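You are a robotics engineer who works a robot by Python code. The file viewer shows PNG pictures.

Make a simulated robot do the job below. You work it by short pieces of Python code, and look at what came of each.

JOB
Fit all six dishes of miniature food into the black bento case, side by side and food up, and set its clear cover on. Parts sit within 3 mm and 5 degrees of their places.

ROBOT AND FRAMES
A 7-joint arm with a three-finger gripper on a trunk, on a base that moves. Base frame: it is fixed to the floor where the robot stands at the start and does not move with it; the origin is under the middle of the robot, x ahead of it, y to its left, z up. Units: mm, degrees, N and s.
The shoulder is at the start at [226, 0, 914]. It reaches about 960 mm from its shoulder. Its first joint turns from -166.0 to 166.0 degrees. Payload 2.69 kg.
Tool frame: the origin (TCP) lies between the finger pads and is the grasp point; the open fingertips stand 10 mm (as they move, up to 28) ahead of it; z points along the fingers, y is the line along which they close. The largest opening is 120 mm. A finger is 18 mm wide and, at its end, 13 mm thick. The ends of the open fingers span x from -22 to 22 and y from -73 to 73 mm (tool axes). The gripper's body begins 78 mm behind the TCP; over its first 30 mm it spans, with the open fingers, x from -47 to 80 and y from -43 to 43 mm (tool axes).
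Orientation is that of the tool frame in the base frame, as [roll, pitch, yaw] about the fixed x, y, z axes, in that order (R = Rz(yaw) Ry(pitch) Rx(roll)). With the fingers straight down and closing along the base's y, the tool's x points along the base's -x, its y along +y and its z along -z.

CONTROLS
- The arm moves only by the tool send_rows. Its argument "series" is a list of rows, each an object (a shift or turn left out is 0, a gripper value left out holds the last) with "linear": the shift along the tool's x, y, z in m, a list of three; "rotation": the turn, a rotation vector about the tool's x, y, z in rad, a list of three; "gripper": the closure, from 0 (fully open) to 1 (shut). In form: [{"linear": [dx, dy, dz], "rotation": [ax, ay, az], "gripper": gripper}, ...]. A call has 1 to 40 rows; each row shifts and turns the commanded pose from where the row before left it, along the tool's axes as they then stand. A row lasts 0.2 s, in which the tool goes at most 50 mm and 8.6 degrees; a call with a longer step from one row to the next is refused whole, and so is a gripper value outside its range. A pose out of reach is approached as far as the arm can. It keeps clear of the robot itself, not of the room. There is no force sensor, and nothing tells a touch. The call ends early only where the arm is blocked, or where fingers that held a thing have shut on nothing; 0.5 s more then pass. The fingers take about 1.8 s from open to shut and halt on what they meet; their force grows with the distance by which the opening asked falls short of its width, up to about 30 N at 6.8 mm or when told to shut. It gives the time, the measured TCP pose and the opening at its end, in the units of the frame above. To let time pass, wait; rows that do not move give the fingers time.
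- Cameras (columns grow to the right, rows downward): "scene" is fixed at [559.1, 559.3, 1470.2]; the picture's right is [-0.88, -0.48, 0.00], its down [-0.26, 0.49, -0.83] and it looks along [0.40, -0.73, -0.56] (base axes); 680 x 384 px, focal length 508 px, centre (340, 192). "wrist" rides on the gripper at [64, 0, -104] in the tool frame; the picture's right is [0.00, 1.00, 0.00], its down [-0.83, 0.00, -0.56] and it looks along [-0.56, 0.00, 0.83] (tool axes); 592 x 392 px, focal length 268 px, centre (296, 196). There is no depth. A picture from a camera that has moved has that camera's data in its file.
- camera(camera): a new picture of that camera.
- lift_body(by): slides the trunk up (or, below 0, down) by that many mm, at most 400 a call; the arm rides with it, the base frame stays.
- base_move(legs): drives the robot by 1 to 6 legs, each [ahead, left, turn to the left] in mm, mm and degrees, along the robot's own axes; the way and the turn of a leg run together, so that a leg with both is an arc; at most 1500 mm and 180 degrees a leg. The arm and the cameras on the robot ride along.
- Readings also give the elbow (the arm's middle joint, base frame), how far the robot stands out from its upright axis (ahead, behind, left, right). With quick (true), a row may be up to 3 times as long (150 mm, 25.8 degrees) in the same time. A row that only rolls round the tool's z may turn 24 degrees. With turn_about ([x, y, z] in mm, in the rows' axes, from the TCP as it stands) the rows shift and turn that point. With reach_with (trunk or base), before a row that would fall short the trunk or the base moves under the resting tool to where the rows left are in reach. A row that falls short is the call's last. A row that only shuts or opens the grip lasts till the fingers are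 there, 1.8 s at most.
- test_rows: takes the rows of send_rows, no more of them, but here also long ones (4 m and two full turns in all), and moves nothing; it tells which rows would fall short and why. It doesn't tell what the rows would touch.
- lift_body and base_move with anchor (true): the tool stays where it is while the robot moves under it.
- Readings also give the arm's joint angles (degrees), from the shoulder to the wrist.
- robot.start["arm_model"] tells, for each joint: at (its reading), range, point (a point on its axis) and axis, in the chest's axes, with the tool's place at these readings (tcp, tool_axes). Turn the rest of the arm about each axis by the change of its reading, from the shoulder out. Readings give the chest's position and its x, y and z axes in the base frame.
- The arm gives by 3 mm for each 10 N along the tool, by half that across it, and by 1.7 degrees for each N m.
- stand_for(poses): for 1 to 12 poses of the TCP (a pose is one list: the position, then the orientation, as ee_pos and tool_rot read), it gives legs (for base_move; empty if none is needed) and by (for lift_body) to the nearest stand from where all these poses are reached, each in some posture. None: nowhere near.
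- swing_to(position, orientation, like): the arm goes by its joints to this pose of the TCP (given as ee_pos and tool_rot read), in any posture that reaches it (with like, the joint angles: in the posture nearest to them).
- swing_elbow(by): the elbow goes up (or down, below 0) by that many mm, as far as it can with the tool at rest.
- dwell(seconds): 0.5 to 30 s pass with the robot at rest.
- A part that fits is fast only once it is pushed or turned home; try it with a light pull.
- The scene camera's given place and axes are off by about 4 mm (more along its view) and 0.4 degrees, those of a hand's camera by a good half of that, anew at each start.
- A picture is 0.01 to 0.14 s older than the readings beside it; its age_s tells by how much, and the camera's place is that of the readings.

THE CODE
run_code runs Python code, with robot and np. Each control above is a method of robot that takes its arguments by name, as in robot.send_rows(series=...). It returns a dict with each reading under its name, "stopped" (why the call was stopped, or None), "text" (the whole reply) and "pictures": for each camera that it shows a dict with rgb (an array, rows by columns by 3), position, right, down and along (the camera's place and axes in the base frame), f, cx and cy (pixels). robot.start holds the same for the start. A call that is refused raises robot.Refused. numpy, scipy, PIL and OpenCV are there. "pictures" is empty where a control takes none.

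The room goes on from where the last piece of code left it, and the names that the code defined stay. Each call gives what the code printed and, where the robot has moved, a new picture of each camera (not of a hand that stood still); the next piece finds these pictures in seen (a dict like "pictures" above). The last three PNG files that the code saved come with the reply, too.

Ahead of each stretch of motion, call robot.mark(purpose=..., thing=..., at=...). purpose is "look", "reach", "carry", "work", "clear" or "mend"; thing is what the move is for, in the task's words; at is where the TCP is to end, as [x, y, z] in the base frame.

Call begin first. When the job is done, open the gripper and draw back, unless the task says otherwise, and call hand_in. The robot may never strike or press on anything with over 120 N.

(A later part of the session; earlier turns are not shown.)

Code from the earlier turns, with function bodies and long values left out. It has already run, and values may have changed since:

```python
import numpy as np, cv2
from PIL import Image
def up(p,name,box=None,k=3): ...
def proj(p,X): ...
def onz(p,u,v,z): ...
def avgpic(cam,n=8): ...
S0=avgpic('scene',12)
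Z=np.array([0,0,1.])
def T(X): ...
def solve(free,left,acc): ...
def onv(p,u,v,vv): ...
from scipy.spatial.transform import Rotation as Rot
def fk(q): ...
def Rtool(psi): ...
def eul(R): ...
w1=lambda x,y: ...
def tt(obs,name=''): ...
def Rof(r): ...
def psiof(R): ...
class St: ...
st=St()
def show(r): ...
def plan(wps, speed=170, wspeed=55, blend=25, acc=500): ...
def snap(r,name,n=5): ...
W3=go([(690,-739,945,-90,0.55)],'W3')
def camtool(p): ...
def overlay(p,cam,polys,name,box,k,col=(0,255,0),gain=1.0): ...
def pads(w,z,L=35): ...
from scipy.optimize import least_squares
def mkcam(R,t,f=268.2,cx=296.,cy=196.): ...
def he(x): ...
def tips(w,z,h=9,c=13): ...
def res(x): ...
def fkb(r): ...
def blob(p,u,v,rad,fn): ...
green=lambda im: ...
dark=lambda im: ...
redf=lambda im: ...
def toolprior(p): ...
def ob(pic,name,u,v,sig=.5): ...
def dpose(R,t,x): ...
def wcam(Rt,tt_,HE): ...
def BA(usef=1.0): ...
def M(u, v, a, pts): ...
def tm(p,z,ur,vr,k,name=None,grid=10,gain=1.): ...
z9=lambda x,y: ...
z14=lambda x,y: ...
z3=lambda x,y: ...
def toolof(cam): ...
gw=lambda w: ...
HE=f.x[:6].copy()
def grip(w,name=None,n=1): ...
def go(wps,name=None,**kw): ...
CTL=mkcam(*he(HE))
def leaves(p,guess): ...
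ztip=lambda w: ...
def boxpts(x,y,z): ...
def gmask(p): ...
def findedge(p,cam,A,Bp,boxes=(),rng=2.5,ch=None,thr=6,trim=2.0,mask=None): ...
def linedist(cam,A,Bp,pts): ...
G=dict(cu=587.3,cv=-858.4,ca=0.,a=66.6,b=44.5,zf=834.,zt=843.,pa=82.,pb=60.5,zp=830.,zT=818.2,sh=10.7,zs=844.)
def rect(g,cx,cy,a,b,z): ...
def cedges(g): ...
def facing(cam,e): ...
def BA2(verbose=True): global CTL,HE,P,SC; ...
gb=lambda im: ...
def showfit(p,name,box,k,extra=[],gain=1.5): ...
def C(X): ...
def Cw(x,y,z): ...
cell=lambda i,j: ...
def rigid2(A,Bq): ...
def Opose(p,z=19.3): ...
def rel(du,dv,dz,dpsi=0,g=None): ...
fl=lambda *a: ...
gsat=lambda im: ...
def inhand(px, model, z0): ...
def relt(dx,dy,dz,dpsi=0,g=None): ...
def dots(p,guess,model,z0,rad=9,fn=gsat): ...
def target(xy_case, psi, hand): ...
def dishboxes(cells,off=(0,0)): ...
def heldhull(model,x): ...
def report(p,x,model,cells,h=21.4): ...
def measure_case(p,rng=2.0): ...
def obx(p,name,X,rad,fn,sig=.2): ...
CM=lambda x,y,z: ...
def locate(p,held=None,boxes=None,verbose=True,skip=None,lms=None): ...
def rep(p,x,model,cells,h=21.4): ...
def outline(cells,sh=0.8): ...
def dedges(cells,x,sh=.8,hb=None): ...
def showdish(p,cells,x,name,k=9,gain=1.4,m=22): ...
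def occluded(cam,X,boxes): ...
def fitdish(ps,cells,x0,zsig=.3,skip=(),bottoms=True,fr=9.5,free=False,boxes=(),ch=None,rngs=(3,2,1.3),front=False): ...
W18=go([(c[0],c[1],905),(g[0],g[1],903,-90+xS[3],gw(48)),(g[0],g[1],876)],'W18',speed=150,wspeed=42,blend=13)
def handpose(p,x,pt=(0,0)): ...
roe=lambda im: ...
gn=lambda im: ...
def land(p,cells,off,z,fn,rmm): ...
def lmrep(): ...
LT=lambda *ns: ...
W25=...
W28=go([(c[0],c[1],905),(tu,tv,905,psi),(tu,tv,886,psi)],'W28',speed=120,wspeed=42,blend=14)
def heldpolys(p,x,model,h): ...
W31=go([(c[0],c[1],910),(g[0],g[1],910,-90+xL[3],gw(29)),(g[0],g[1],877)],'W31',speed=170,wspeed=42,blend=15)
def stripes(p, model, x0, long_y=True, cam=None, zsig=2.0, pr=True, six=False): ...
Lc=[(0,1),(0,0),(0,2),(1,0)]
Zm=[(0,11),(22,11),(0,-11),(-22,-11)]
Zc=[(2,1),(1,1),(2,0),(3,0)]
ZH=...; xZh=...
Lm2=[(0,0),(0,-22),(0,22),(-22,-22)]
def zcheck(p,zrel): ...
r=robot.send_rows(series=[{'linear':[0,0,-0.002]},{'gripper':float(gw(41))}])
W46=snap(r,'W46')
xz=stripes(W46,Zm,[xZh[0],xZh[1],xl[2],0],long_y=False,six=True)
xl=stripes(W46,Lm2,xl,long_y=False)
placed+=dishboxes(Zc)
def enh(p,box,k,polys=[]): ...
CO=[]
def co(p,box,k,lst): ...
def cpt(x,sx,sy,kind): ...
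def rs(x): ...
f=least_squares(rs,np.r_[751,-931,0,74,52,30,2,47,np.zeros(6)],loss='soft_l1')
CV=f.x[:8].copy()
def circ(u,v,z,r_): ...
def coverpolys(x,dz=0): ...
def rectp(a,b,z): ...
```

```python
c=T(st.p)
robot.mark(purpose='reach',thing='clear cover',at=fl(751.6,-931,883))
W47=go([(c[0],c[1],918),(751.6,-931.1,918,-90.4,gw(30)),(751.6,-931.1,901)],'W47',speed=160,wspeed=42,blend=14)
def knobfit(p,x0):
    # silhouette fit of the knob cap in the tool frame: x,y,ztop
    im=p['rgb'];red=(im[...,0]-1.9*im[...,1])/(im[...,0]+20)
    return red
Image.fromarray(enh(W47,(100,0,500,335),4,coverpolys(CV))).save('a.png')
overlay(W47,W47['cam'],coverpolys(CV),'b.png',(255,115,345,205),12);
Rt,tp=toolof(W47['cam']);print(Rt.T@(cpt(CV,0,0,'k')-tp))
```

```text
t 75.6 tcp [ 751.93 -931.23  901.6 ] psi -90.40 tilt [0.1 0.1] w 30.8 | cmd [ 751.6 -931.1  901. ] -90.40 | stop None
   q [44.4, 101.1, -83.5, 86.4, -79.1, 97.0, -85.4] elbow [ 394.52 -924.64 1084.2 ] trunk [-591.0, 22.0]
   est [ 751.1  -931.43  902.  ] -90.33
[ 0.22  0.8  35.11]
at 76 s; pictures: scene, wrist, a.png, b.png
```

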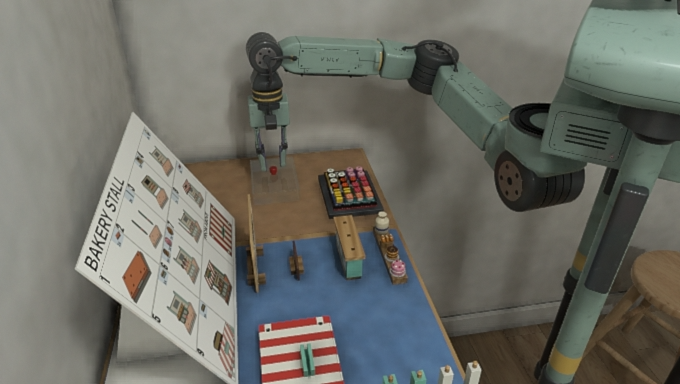

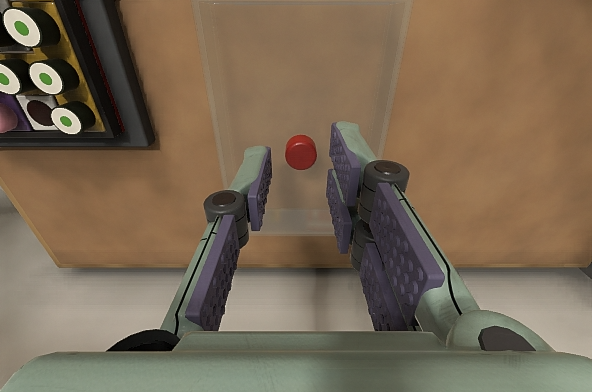

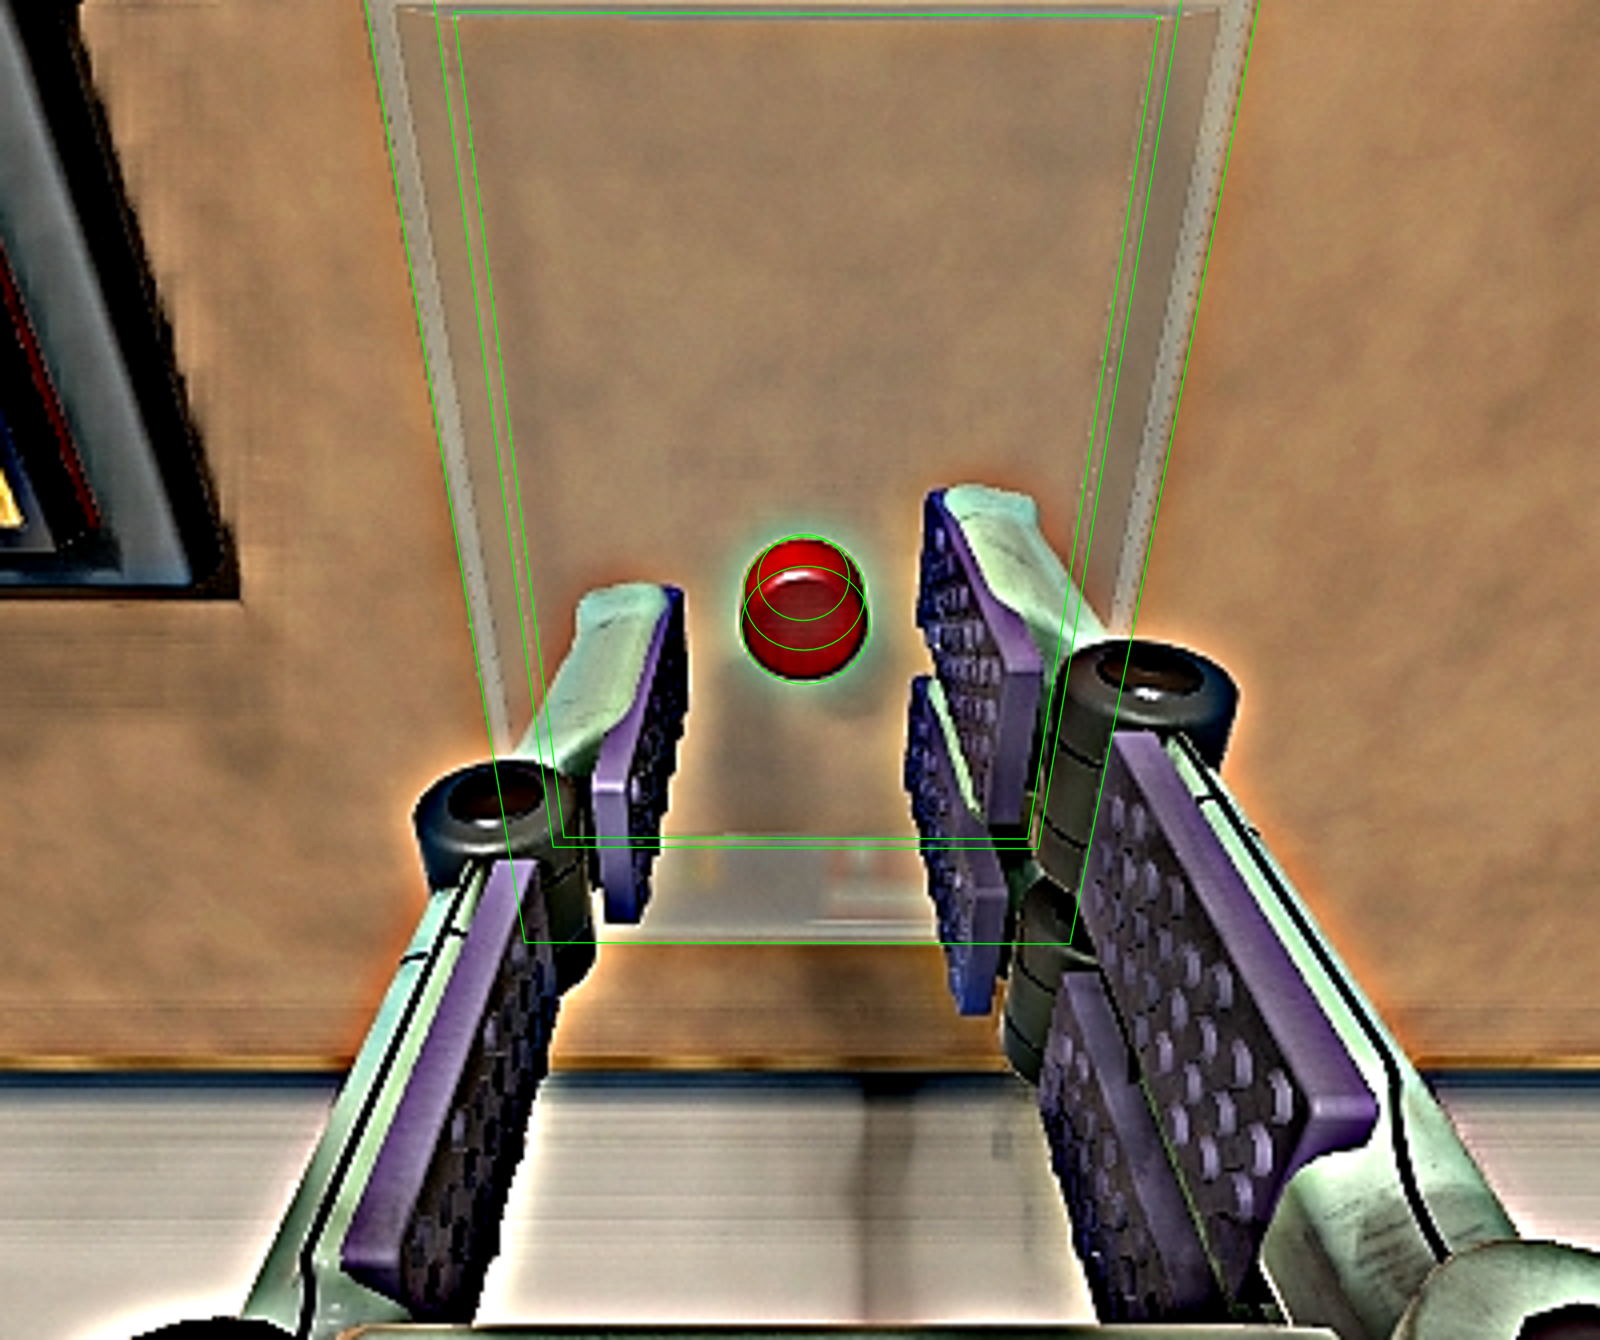

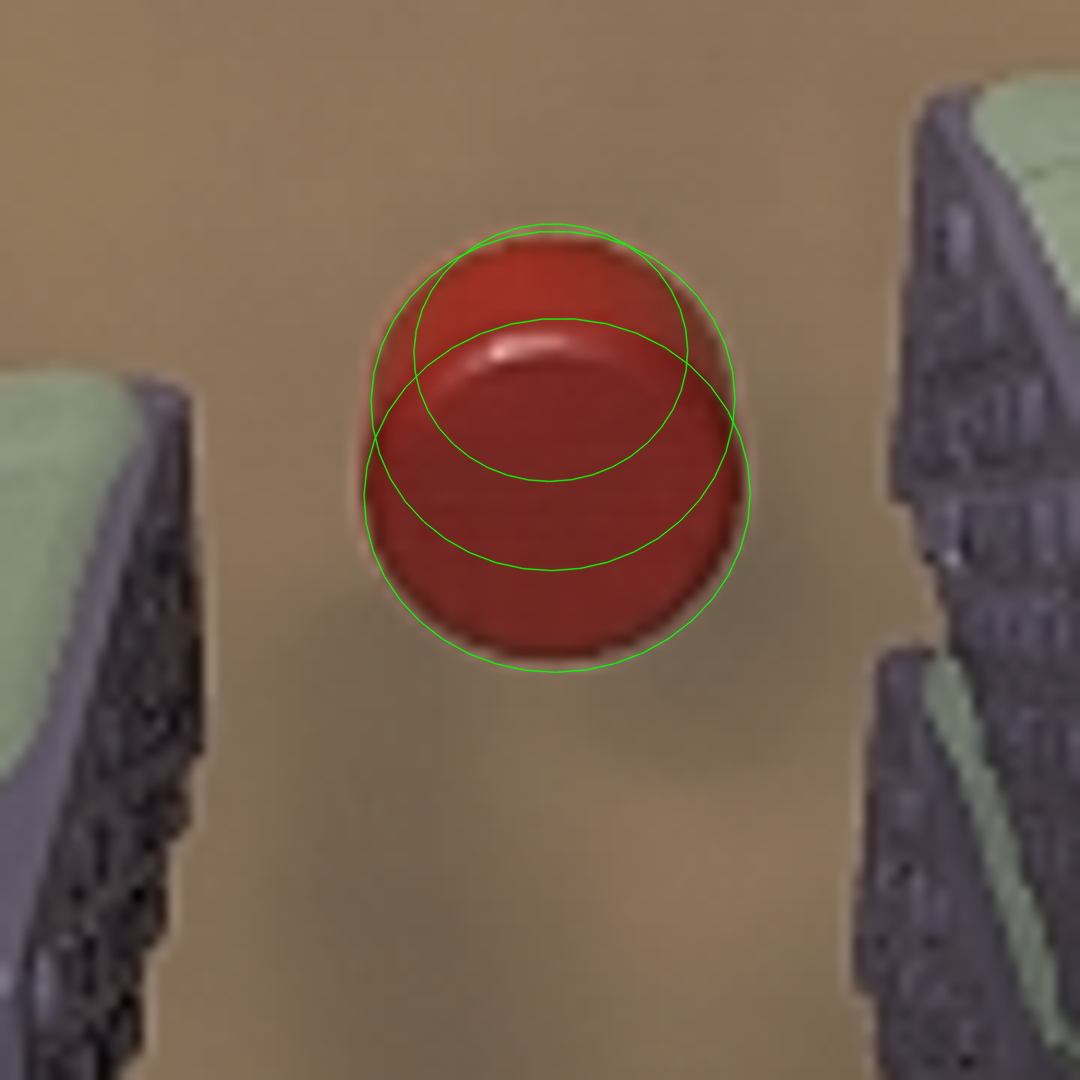

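```python
W48=go([relt(0,0.3,9),relt(0,0.3,19.3)],'W48',speed=50)
W49=grip(9,'W49')
def covtool(x,pts):
    # x: centre x,y, bottom z, yaw, tilt about x, tilt about y (tool frame); pts: (x,y,height)
    pts=np.asarray(pts,float)*[1,1,-1];R=Rot.from_rotvec(np.radians([x[4],x[5],0])).as_matrix()@Rot.from_euler('z',x[3],degrees=True).as_matrix()
    return (pts+[0,0,42])@R.T+[x[0],x[1],x[2]-42]
def covpolys(x):
    a,b,h,t=74.3,52.3,30.3,2.5;o=[]
    for aa,bb,z in [(a,b,h),(a,b,0),(a-t,b-t,0)]:
        q=np.array([(sx*aa,sy*bb,z) for sx,sy in [(-1,-1),(1,-1),(1,1),(-1,1),(-1,-1)]]);o.append(covtool(x,q))
    tt_=np.linspace(0,2*np.pi,40)
    for z in (46.9,36.9): o.append(covtool(x,np.c_[8.9*np.cos(tt_),8.9*np.sin(tt_),np.full(40,z)]))
    return o
def covfit(p,x0,rngs=(3,2,1.2),tsig=.3):
    x=np.array(x0,float);a,b,h=74.3,52.3,30.3;q=dict(p);q.pop('held',None);m=gmask(q)
    ED={'l':[(-a,-b,h),(a,-b,h)],'r':[(-a,b,h),(a,b,h)],'far':[(-a,-b,h),(-a,b,h)]}
    for rng in rngs:
        ms=[(k,findedge(p,CTL,*covtool(x,e),rng=rng,mask=m,thr=2,ch=lambda im:im[...,2]-.55*im[...,0])) for k,e in ED.items()];ms=[(k,v) for k,v in ms if len(v)>2]
        rs=lambda x:np.concatenate([(x-x0)/[.5,1,.4,2,tsig,tsig]]+[linedist(CTL,*covtool(x,ED[k]),v)/(.25*np.sqrt(len(v)/4)) for k,v in ms])
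        x=least_squares(rs,x,loss='soft_l1',f_scale=.5).x
    print('   cover in hand',x,{k:(len(v),round(float(np.median(linedist(CTL,*covtool(x,ED[k]),v))),2),round(float(np.std(linedist(CTL,*covtool(x,ED[k]),v))),2)) for k,v in ms});return x
for p in (W47,W48,W49):
    xC=covfit(p,[.3,.3,toolof(p['cam'])[1][2]-819,0,0,0])
q=dict(W49);q['cam']=CTL
Image.fromarray(enh(q,(100,0,500,335),4,covpolys(xC))).save('a.png')
overlay(W49,CTL,covpolys(xC),'b.png',(255,125,345,275),9);
```

```text
t 76.6 tcp [ 751.13 -931.1   884.5 ] psi -90.40 tilt [0.1 0.1] w 30.8 | cmd [ 751.9 -931.1  881.7] -90.40 | stop None
   q [44.8, 99.7, -84.7, 87.6, -80.3, 95.5, -84.9] elbow [ 390.63 -924.84 1077.8 ] trunk [-591.0, 22.0]
   est [ 750.72 -931.14  883.4 ] -90.34
t 77.6 tcp [ 751.07 -931.18  884.4 ] psi -90.40 tilt [0.1 0.1] w 16.9 | cmd [ 751.9 -931.1  881.7] -90.40 | stop None
   q [44.8, 99.7, -84.7, 87.5, -80.3, 95.5, -84.8] elbow [ 390.63 -924.84 1077.8 ] trunk [-591.0, 22.0]
   cover in hand [-1.1   0.58 84.14 -0.03 -0.02 -0.14] {'l': (48, 0.04, 0.11), 'r': (36, -0.02, 0.08), 'far': (24, 0.02, 0.03)}
   cover in hand [-2.07  0.68 65.06 -0.    0.09 -0.2 ] {'l': (42, 0.03, 0.08), 'r': (32, -0.04, 0.11), 'far': (25, 0.01, 0.15)}
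   cover in hand [-1.85  0.24 64.98 -0.2   0.   -0.19] {'l': (48, 0.05, 0.16), 'r': (36, -0.03, 0.09), 'far': (12, 0.02, 0.01)}
at 78 s; pictures: scene, wrist, a.png, b.png
```

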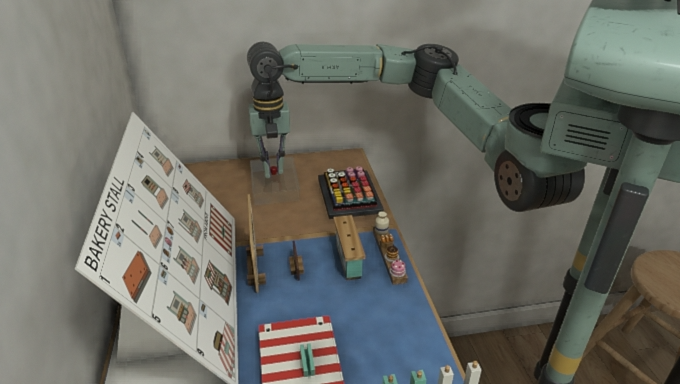

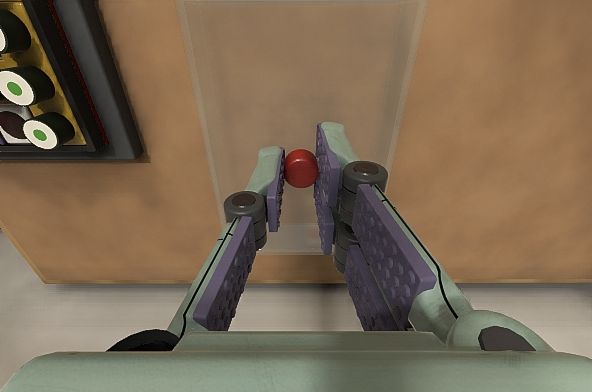

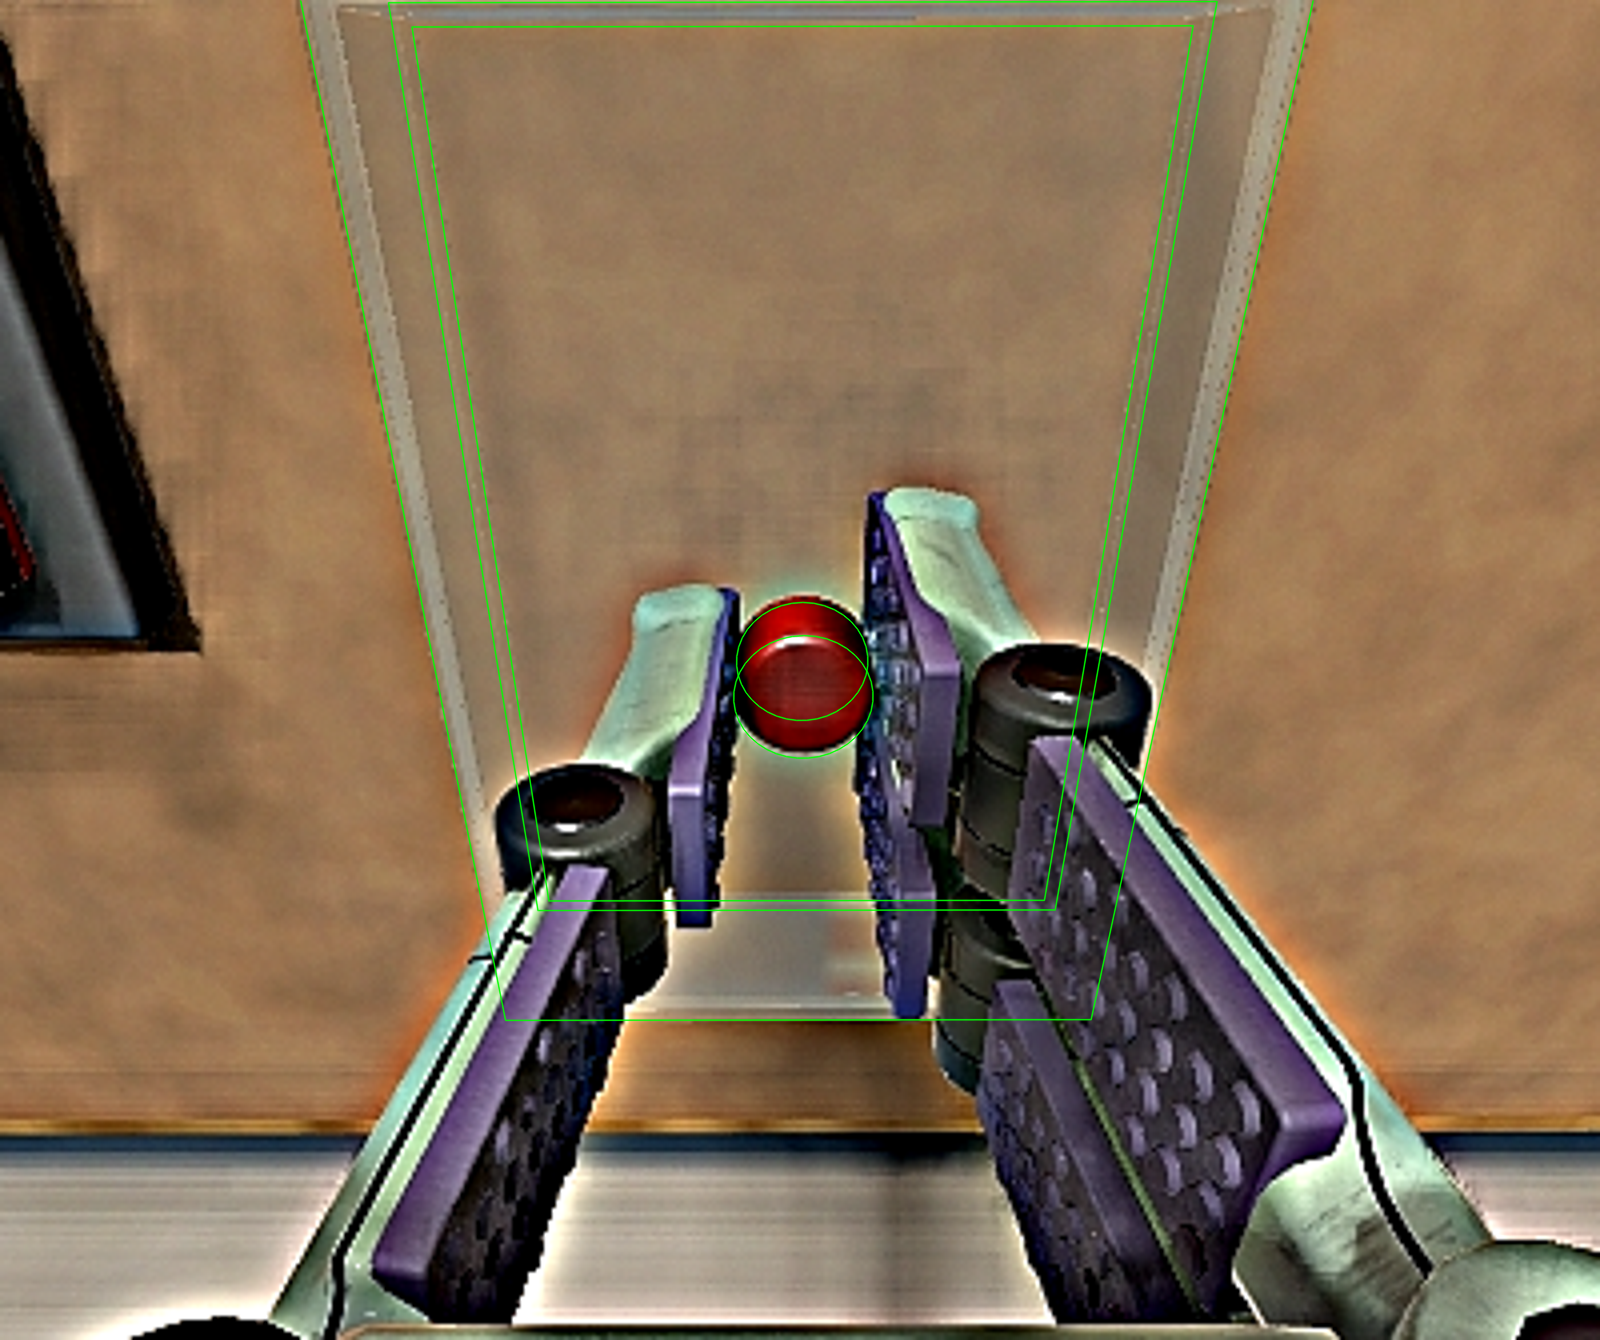

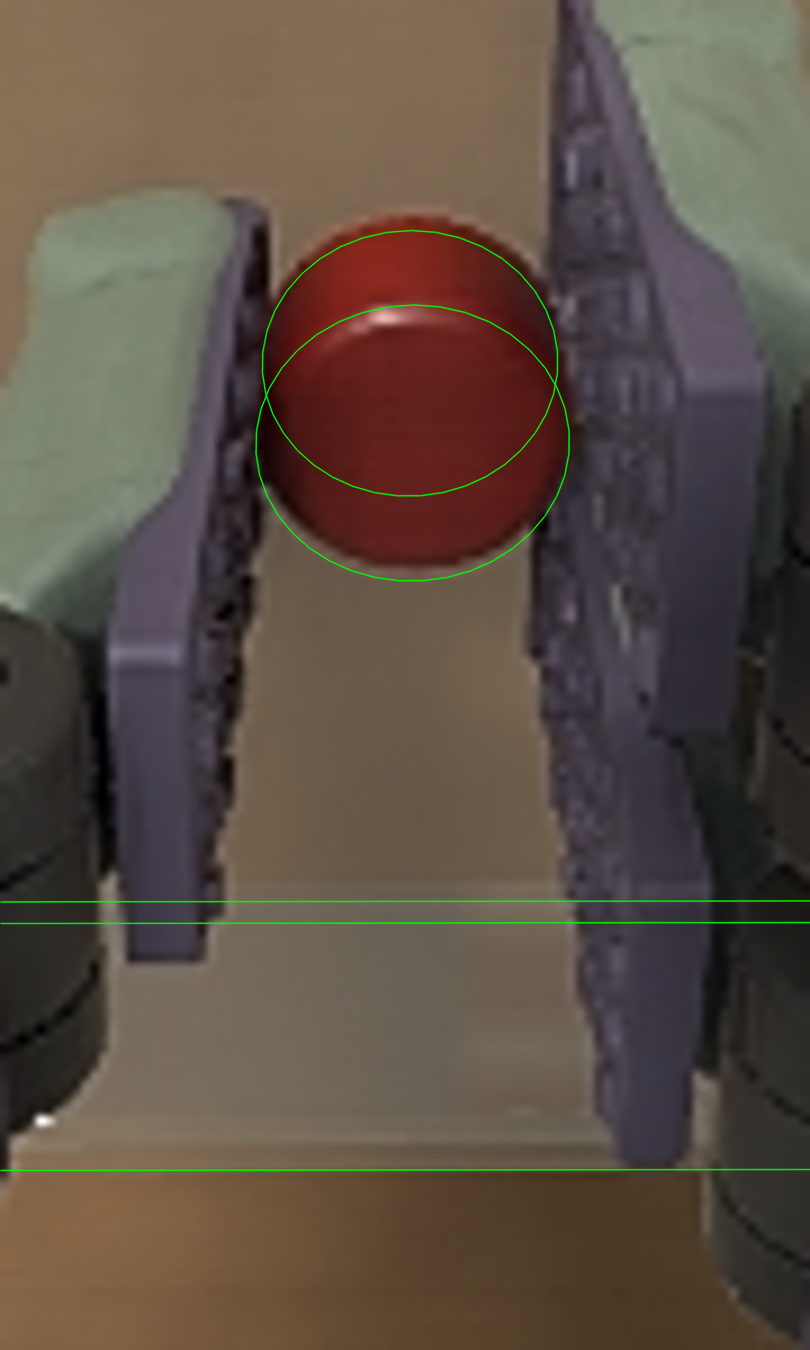

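```python
xC0=xC.copy();xCh=np.array([-0.75,0.24,64.6,-0.2,0,0])
psi=-90+G['ca']+xCh[3]
tu,tv=target((-0.2,0.5),psi,xCh[:2]);print(tu,tv,psi)
robot.mark(purpose='carry',thing='clear cover',at=fl(tu,tv,894.5))
c=T(st.p)
W50=go([(c[0],c[1],940),(tu,tv,940,psi),(tu,tv,911,psi)],'W50',speed=120,wspeed=42,blend=13,acc=350)
def covcheck(p,lms):
    x=covfit(p,xC0,rngs=(1.5,1.2))
    locate(p,[boxpts((-10,10),(-10,10),(15,35))],placed,lms=LT(*lms));Rt,tp=toolof(p['cam'])
    m=np.array([(72,50,0),(72,-50,0),(-72,50,0),(-72,-50,0)]);Xc=C(covtool(xCh,m)@Rt.T+tp);o=rigid2(m[:,:2]*[-1,1],Xc[:,:2])
    print('   cover off',o,'bottom',Xc[:,2]);return o[0],o[1],Xc[:,2].mean()
covcheck(W50,[])
up(W50,'a.png',(130,0,470,335),4.5)
```

```text
587.6268196913713 -857.203179627329 -90.50123554421535
t 80.6 tcp [ 588.09 -855.95  912.9 ] psi -90.50 tilt [-0.2  0. ] w 16.9 | cmd [ 587.63 -857.2   911.  ] -90.50 | stop None
   q [69.9, 100.8, -74.0, 122.2, -72.2, 97.5, -73.6] elbow [ 235.34 -920.68 1090.  ] trunk [-591.0, 22.0]
   est [ 587.23 -856.14  912.08] -90.42
   cover in hand [-2.18  0.3  65.13 -0.26 -0.01 -0.08] {'l': (48, 0.05, 0.28), 'r': (35, -0.05, 0.21), 'far': (12, 0.01, 0.02)}
   loc [ 586.99 -856.76  912.26] -90.41 tilt [-0.13 -0.01] [ 0.2  -0.64  0.18 -0.01 -0.01  0.  ] {'pt0': 0.0, 'st1': -0.04, 'pt2': 0.02} []
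   cover off (array([-0.63, -0.29]), np.float64(0.09), np.float64(1.0)) bottom [847.54 847.76 847.55 847.78]
at 81 s; pictures: scene, wrist, a.png
```

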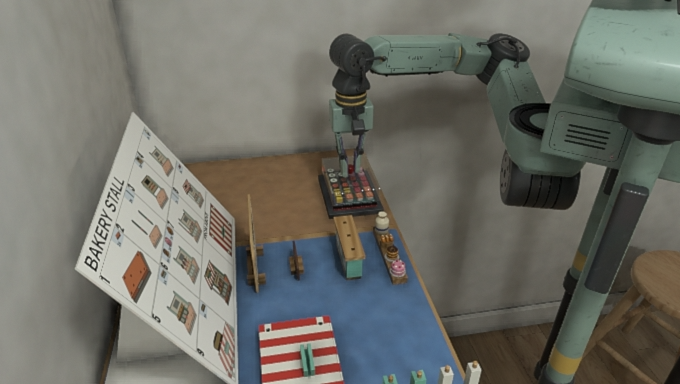

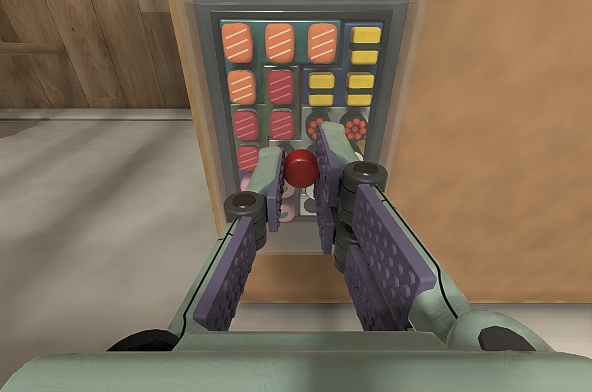

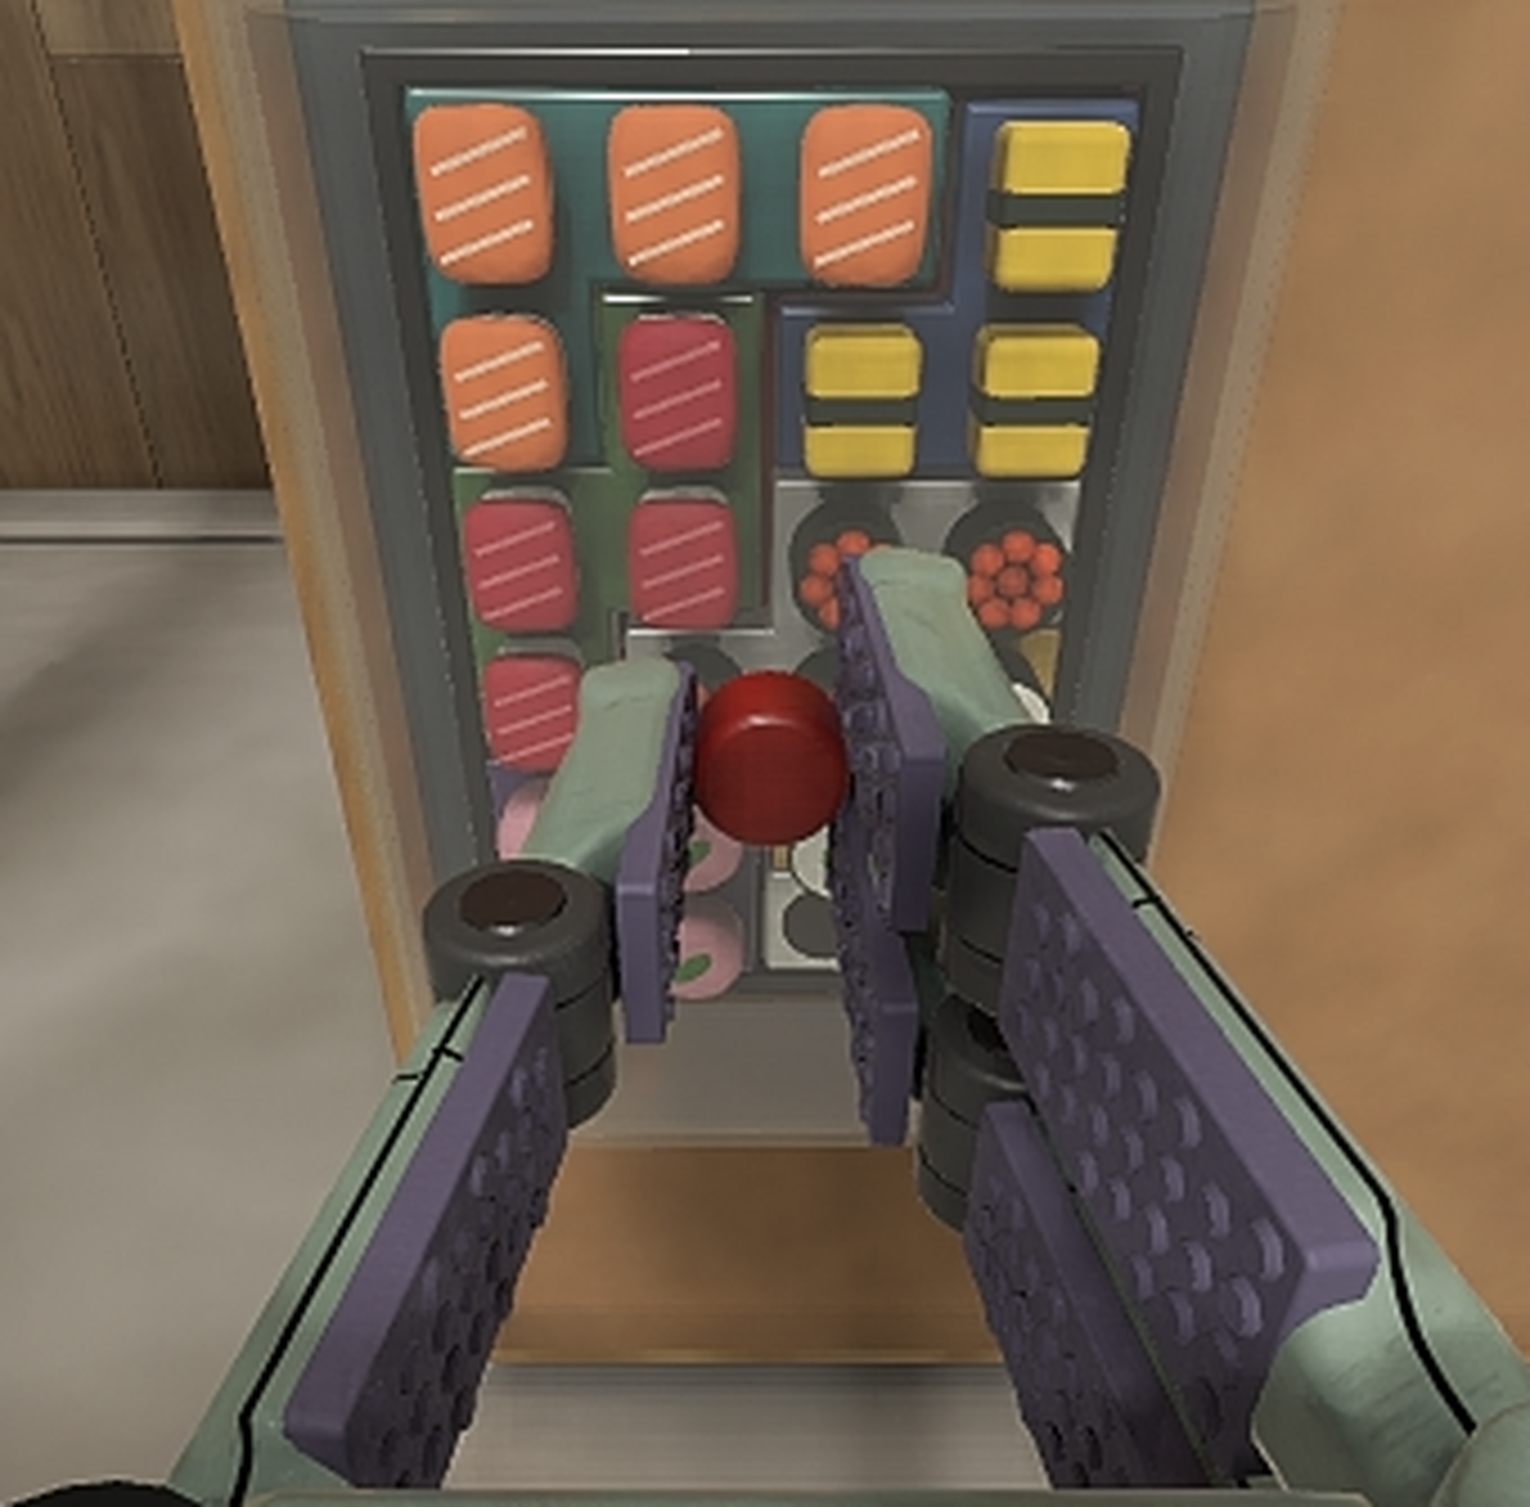

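```python
def viaL(p,o,zb):
    xl=stripes(p,Lm2,[55.6+o[0]-.75,-11-o[1],64.6+zb-855.7,0],long_y=False);ol,al,zl=rep(p,xl,Lm2,Lc,21.1)
    print('   via L: cover off',o-(ol-[-.6,0]),'bottom',zb-(zl-834.65));return o-(ol-[-.6,0]),zb-(zl-834.65)
o,a,zb=covcheck(W50,[]);o,zb=viaL(W50,o,zb)
W51=go([rel(0,0.7*o[0],-1.8)],'W51',speed=15)
o,a,zb=covcheck(W51,[]);o,zb=viaL(W51,o,zb)
if np.abs(o).max()<0.8 and abs(a)<.35:
    W52=go([rel(0,0,-7)],'W52',speed=15)
    o,a,zb=covcheck(W52,[]);o,zb=viaL(W52,o,zb)
```

```text
cover in hand [-2.18  0.3  65.13 -0.26 -0.01 -0.08] {'l': (48, 0.05, 0.28), 'r': (35, -0.05, 0.21), 'far': (12, 0.01, 0.02)}
   loc [ 586.99 -856.76  912.26] -90.41 tilt [-0.13 -0.01] [ 0.2  -0.64  0.18 -0.01 -0.01  0.  ] {'pt0': 0.0, 'st1': -0.04, 'pt2': 0.02} []
   cover off (array([-0.63, -0.29]), np.float64(0.09), np.float64(1.0)) bottom [847.54 847.76 847.55 847.78]
   stripes [ 53.67 -10.71  56.51   0.1    4.5    1.85   5.11   0.7   -0.     0.  ] rms 0.46
   in hand [ 53.67 -10.71  56.51   0.1 ] bottom z 834.68 off [-0.09 -0.18] -0.21
   via L: cover off [-1.14 -0.11] bottom 847.6273519716419
t 81.1 tcp [ 587.04 -856.77  909.3 ] psi -90.50 tilt [-0.2  0. ] w 16.9 | cmd [ 587.63 -858.    909.2 ] -90.50 | stop None
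   q [69.9, 100.7, -74.2, 122.1, -72.5, 97.4, -73.8] elbow [ 234.64 -920.12 1091.  ] trunk [-591.0, 22.0]
   est [ 587.06 -857.33  910.58] -90.41
   cover in hand [-2.35  0.37 65.23 -0.33 -0.01 -0.02] {'l': (49, 0.06, 0.22), 'r': (35, -0.08, 0.23), 'far': (13, 0.02, 0.03)}
   loc [ 586.97 -857.84  910.65] -90.39 tilt [-0.12 -0.05] [ 0.25 -0.45  0.07 -0.01 -0.01  0.01] {'pt0': 0.03, 'st1': -0.04, 'pt2': 0.02} []
   cover off (array([ 0.5 , -0.29]), np.float64(0.11), np.float64(1.0)) bottom [845.88 846.09 846.01 846.22]
   stripes [ 54.7  -10.67  54.88   0.14   4.5    1.85   5.1    0.71  -0.     0.  ] rms 0.46
   in hand [ 54.7  -10.67  54.88   0.14] bottom z 834.66 off [ 0.02 -0.15] -0.23
   via L: cover off [-0.12 -0.13] bottom 846.0398608497686
t 82.0 tcp [ 587.   -857.77  903.1 ] psi -90.50 tilt [-0.2  0. ] w 16.9 | cmd [ 587.63 -858.    902.2 ] -90.50 | stop None
   q [70.0, 100.1, -75.2, 122.5, -73.4, 96.9, -73.7] elbow [ 235.56 -921.37 1083.7 ] trunk [-591.0, 22.0]
   est [ 586.68 -857.99  902.93] -90.44
   cover in hand [-2.07  0.27 65.01 -0.17 -0.   -0.07] {'l': (48, -0.0, 0.35), 'r': (35, -0.03, 0.16), 'far': (12, 0.01, 0.01)}
   loc [ 587.06 -857.88  902.34] -90.43 tilt [-0.15  0.  ] [ 0.23  0.32 -0.59  0.   -0.01  0.01] {'pt0': 0.03, 'st1': 0.01, 'pt2': 0.02} []
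   cover off (array([ 0.48, -0.23]), np.float64(0.07), np.float64(1.0)) bottom [837.61 837.87 837.61 837.87]
   stripes [ 55.13 -10.77  46.51   0.11   4.5    1.85   5.1    0.75   0.     0.  ] rms 0.47
   in hand [ 55.13 -10.77  46.51   0.11] bottom z 834.78 off [-0.45 -0.15] -0.24
   via L: cover off [ 0.33 -0.08] bottom 837.6140042776759
at 82 s; pictures: scene, wrist
```

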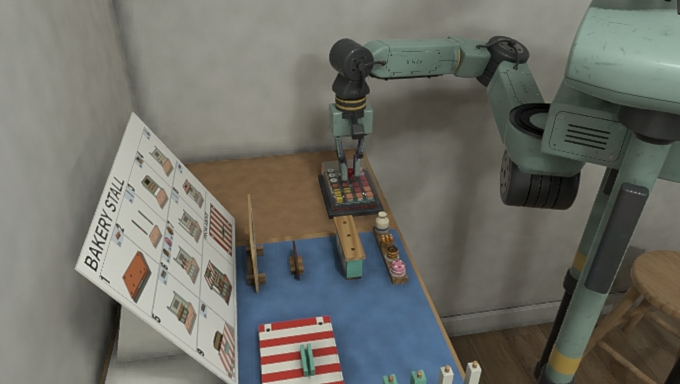

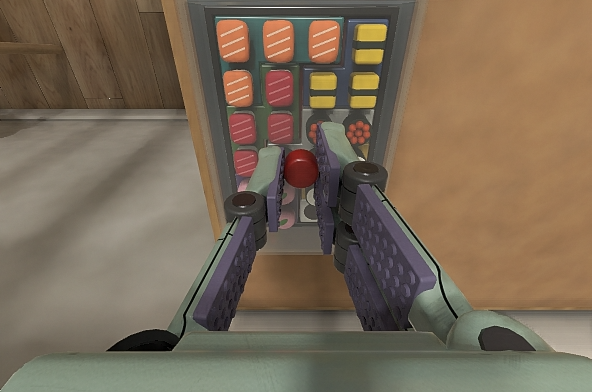

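```python
robot.mark(purpose='work',thing='clear cover',at=fl(587.3,-858,894.4))
W53=go([rel(0,0,-11)],'W53',speed=15)
o,a,zb=covcheck(W53,[]);o,zb=viaL(W53,o,zb)
up(W53,'a.png',(130,0,470,335),4.5);up(W53['scene'],'b.png',(300,140,400,225),12)
```

```text
t 83.0 tcp [ 586.65 -857.1   895.8 ] psi -90.50 tilt [-0.1 -0.1] w 16.9 | cmd [ 587.63 -858.    891.2 ] -90.50 | stop None
   q [70.0, 99.6, -76.0, 122.9, -74.4, 96.4, -73.6] elbow [ 237.27 -922.76 1084.  ] trunk [-591.0, 22.0]
   est [ 586.47 -857.55  895.77] -90.42
   cover in hand [-1.93  0.22 64.79 -0.07 -0.01  0.02] {'l': (48, -0.06, 0.41), 'r': (35, 0.01, 0.13), 'far': (12, 0.01, 0.01)}
   loc [ 586.9  -857.82  896.1 ] -90.41 tilt [-0.04 -0.14] [ 0.5   0.07  0.33  0.01 -0.01  0.01] {'pt0': 0.02, 'st1': -0.01, 'pt2': -0.02} []
   cover off (array([ 0.58, -0.27]), np.float64(0.09), np.float64(1.0)) bottom [831.29 831.36 831.65 831.72]
   stripes [ 55.33 -10.81  40.04   0.12   4.5    1.85   5.09   0.78   0.     0.  ] rms 0.48
   in hand [ 55.33 -10.81  40.04   0.12] bottom z 834.85 off [-0.55 -0.23] -0.23
   via L: cover off [ 0.53 -0.04] bottom 831.3005519129553
at 83 s; pictures: scene, wrist, a.png, b.png
```

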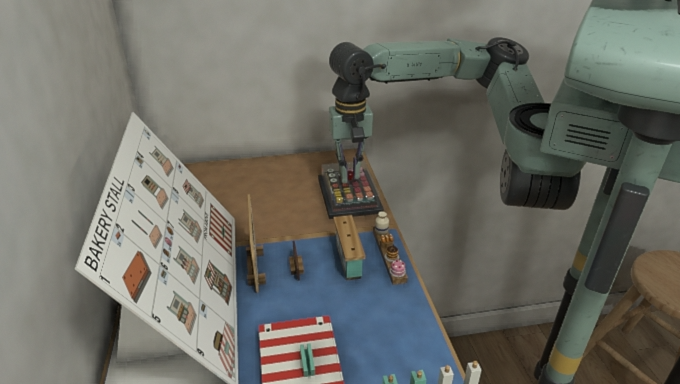

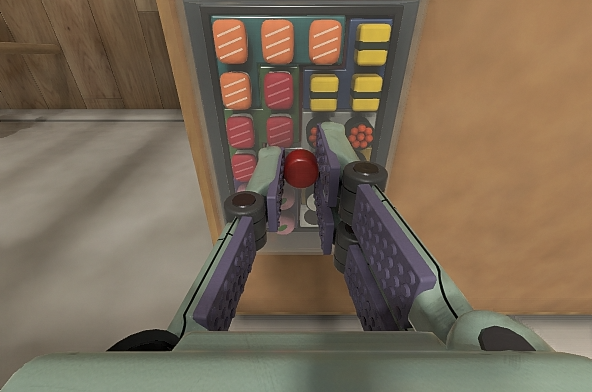

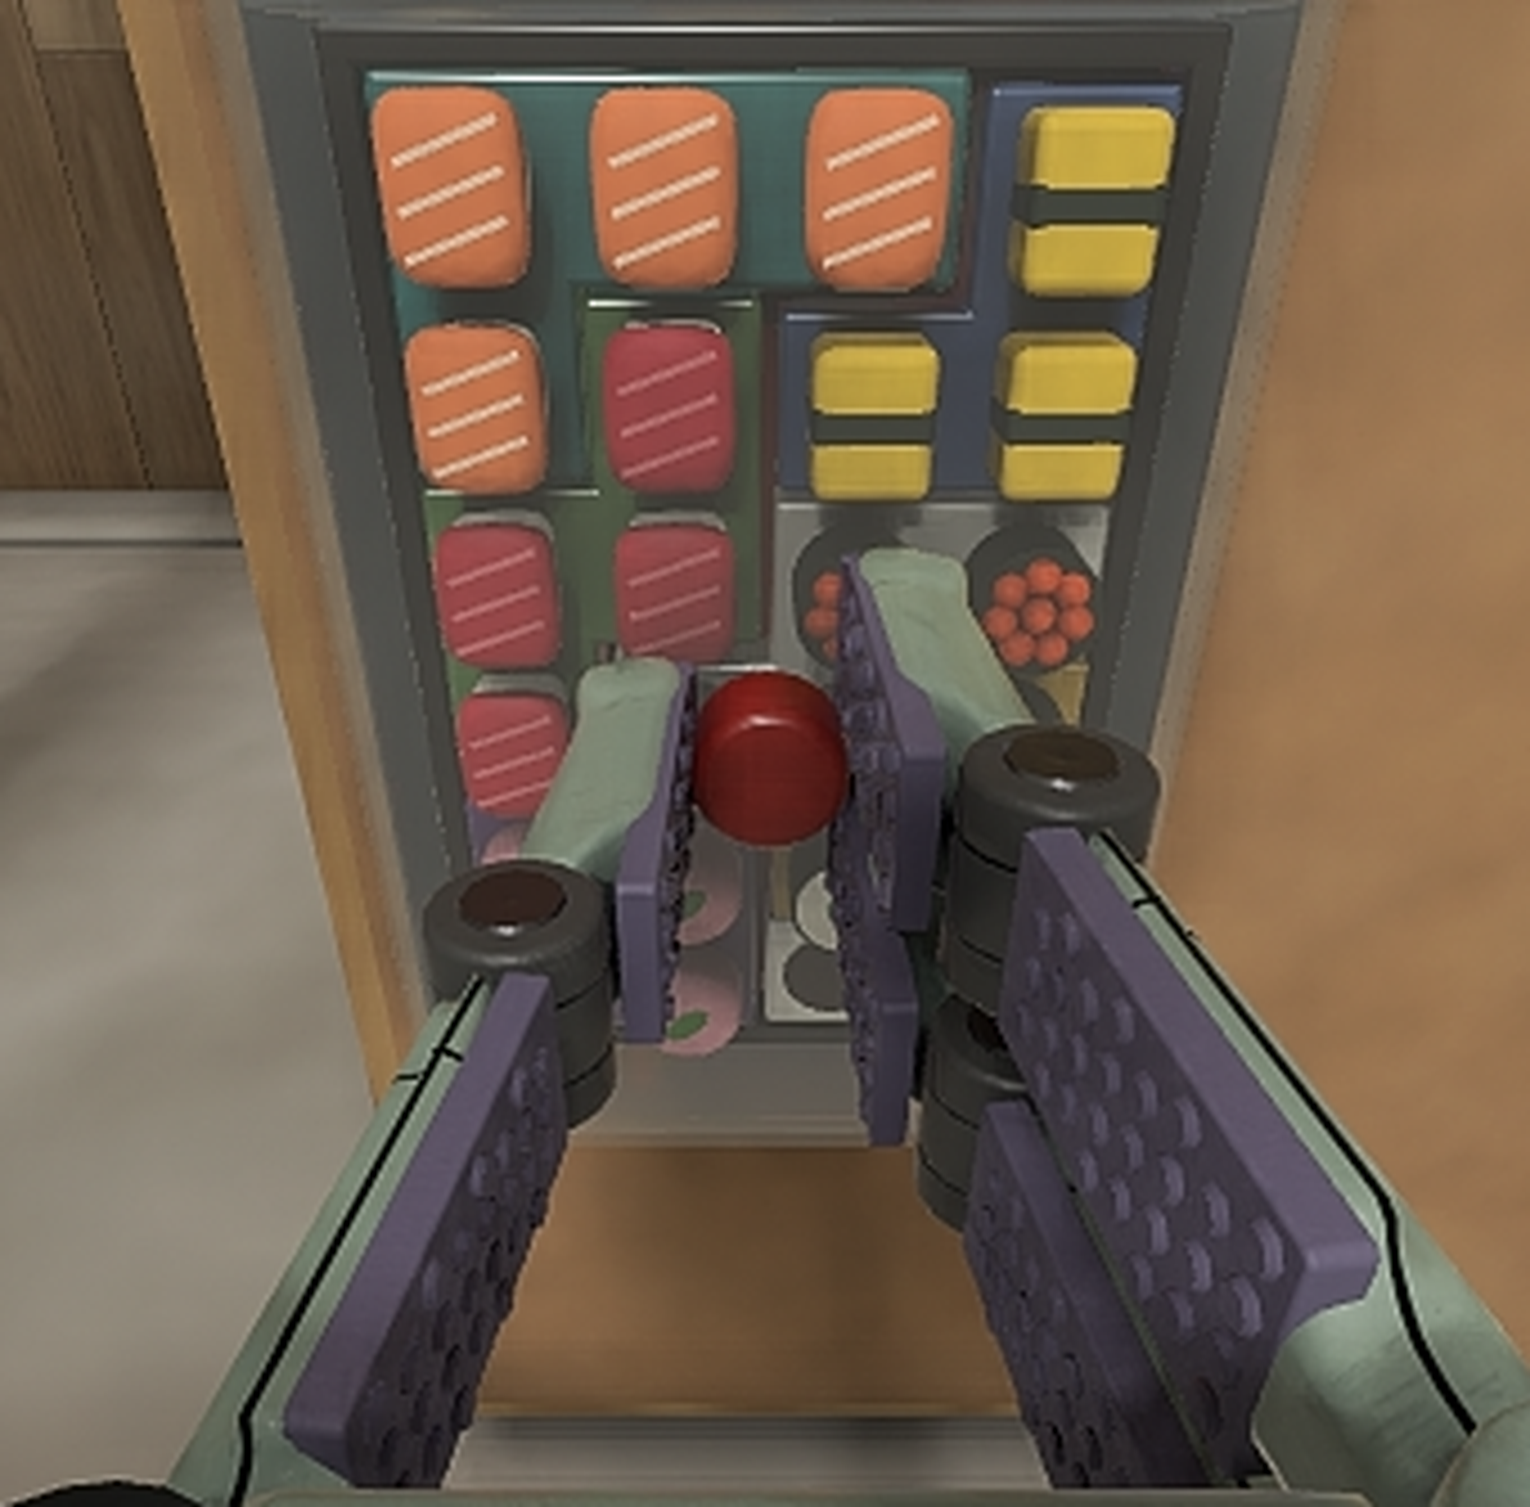

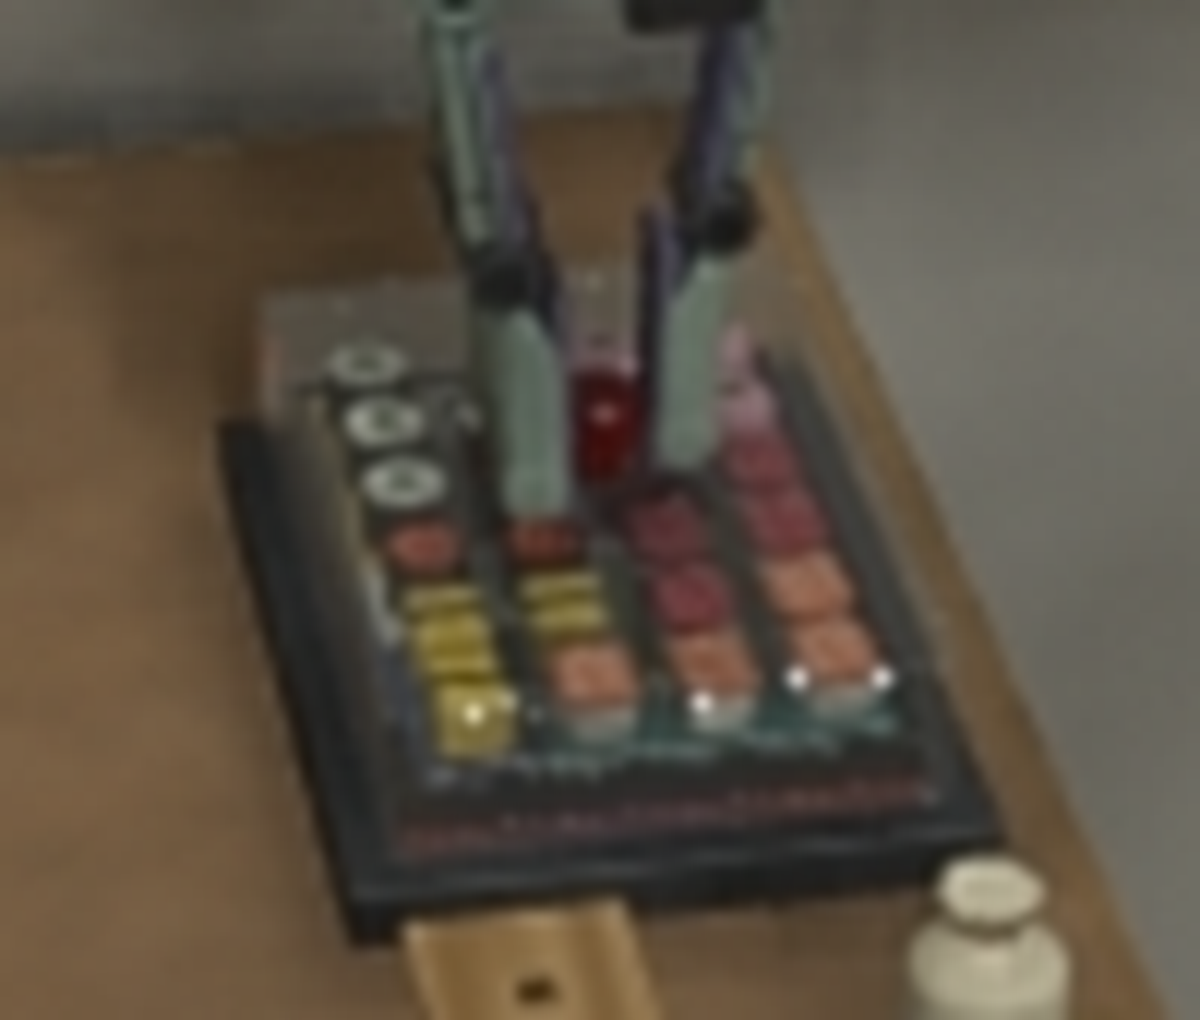

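```python
robot.mark(purpose='clear',thing='clear cover',at=fl(575,-785,990))
r=robot.send_rows(series=[{'linear':[0,0,-0.003]},{'gripper':float(gw(32))}])
st.p=st.p+3*Z;st.g=gw(32);show(r)
c=T(st.p)
W54=go([(c[0],c[1],935,None,gw(50)),(575,-785,990,None,0.)],'W54',speed=100,blend=20)
locate(W54,[],placed,lms=LT('43','53','40','50','41'))
CVf=CV.copy();CVf[:3]=G['cu'],G['cv'],G['ca'];CVf[7]=47
overlay(W54,W54['cam'],coverpolys(CVf,12.1),'a.png',(225,85,405,275),8,gain=1.2)
up(W54,'b.png',(225,85,405,275),8)
Sf=avgpic('scene',8)
a=np.array(Image.fromarray(S0['rgb'].astype(np.uint8)).crop((180,140,500,384)).resize((960,732),Image.LANCZOS));b=np.array(Image.fromarray(Sf['rgb'].astype(np.uint8)).crop((180,140,500,384)).resize((960,732),Image.LANCZOS))
Image.fromarray(np.hstack([a,b])).save('c.png')
```

```text
t 83.9 tcp [ 586.97 -857.49  893.8 ] psi -90.50 tilt [-0.  -0.1] w 31.8 | cmd [ 587.63 -858.    894.2 ] -90.50 | stop None
   q [70.1, 99.6, -76.1, 123.1, -74.5, 96.2, -73.5] elbow [ 237.27 -922.76 1084.  ] trunk [-591.0, 22.0]
t 86.0 tcp [ 575.25 -783.14  989.9 ] psi -90.40 tilt [ 0.2 -0.3] w 119.6 | cmd [ 575. -785.  990.] -90.50 | stop None
   q [68.6, 107.8, -61.5, 126.0, -58.8, 100.7, -63.6] elbow [ 244.95 -906.59 1139.5 ] trunk [-591.0, 22.0]
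   est [ 574.88 -783.86  989.71] -90.38
   loc [ 574.06 -784.13  989.51] -90.44 tilt [ 0.21 -0.26] [-0.47 -0.72 -0.19 -0.01  0.01 -0.06] {'pt0': 0.03, 'st1': -0.11, 'pt2': -0.1, 'pb3': -0.03} [array([-0.08,  0.11]), array([-0.06,  0.03]), array([-0.08, -0.05]), array([ 0.23, -0.17]), array([ 0.  , -0.04])]
at 86 s; pictures: scene, wrist, a.png, b.png, c.png
```

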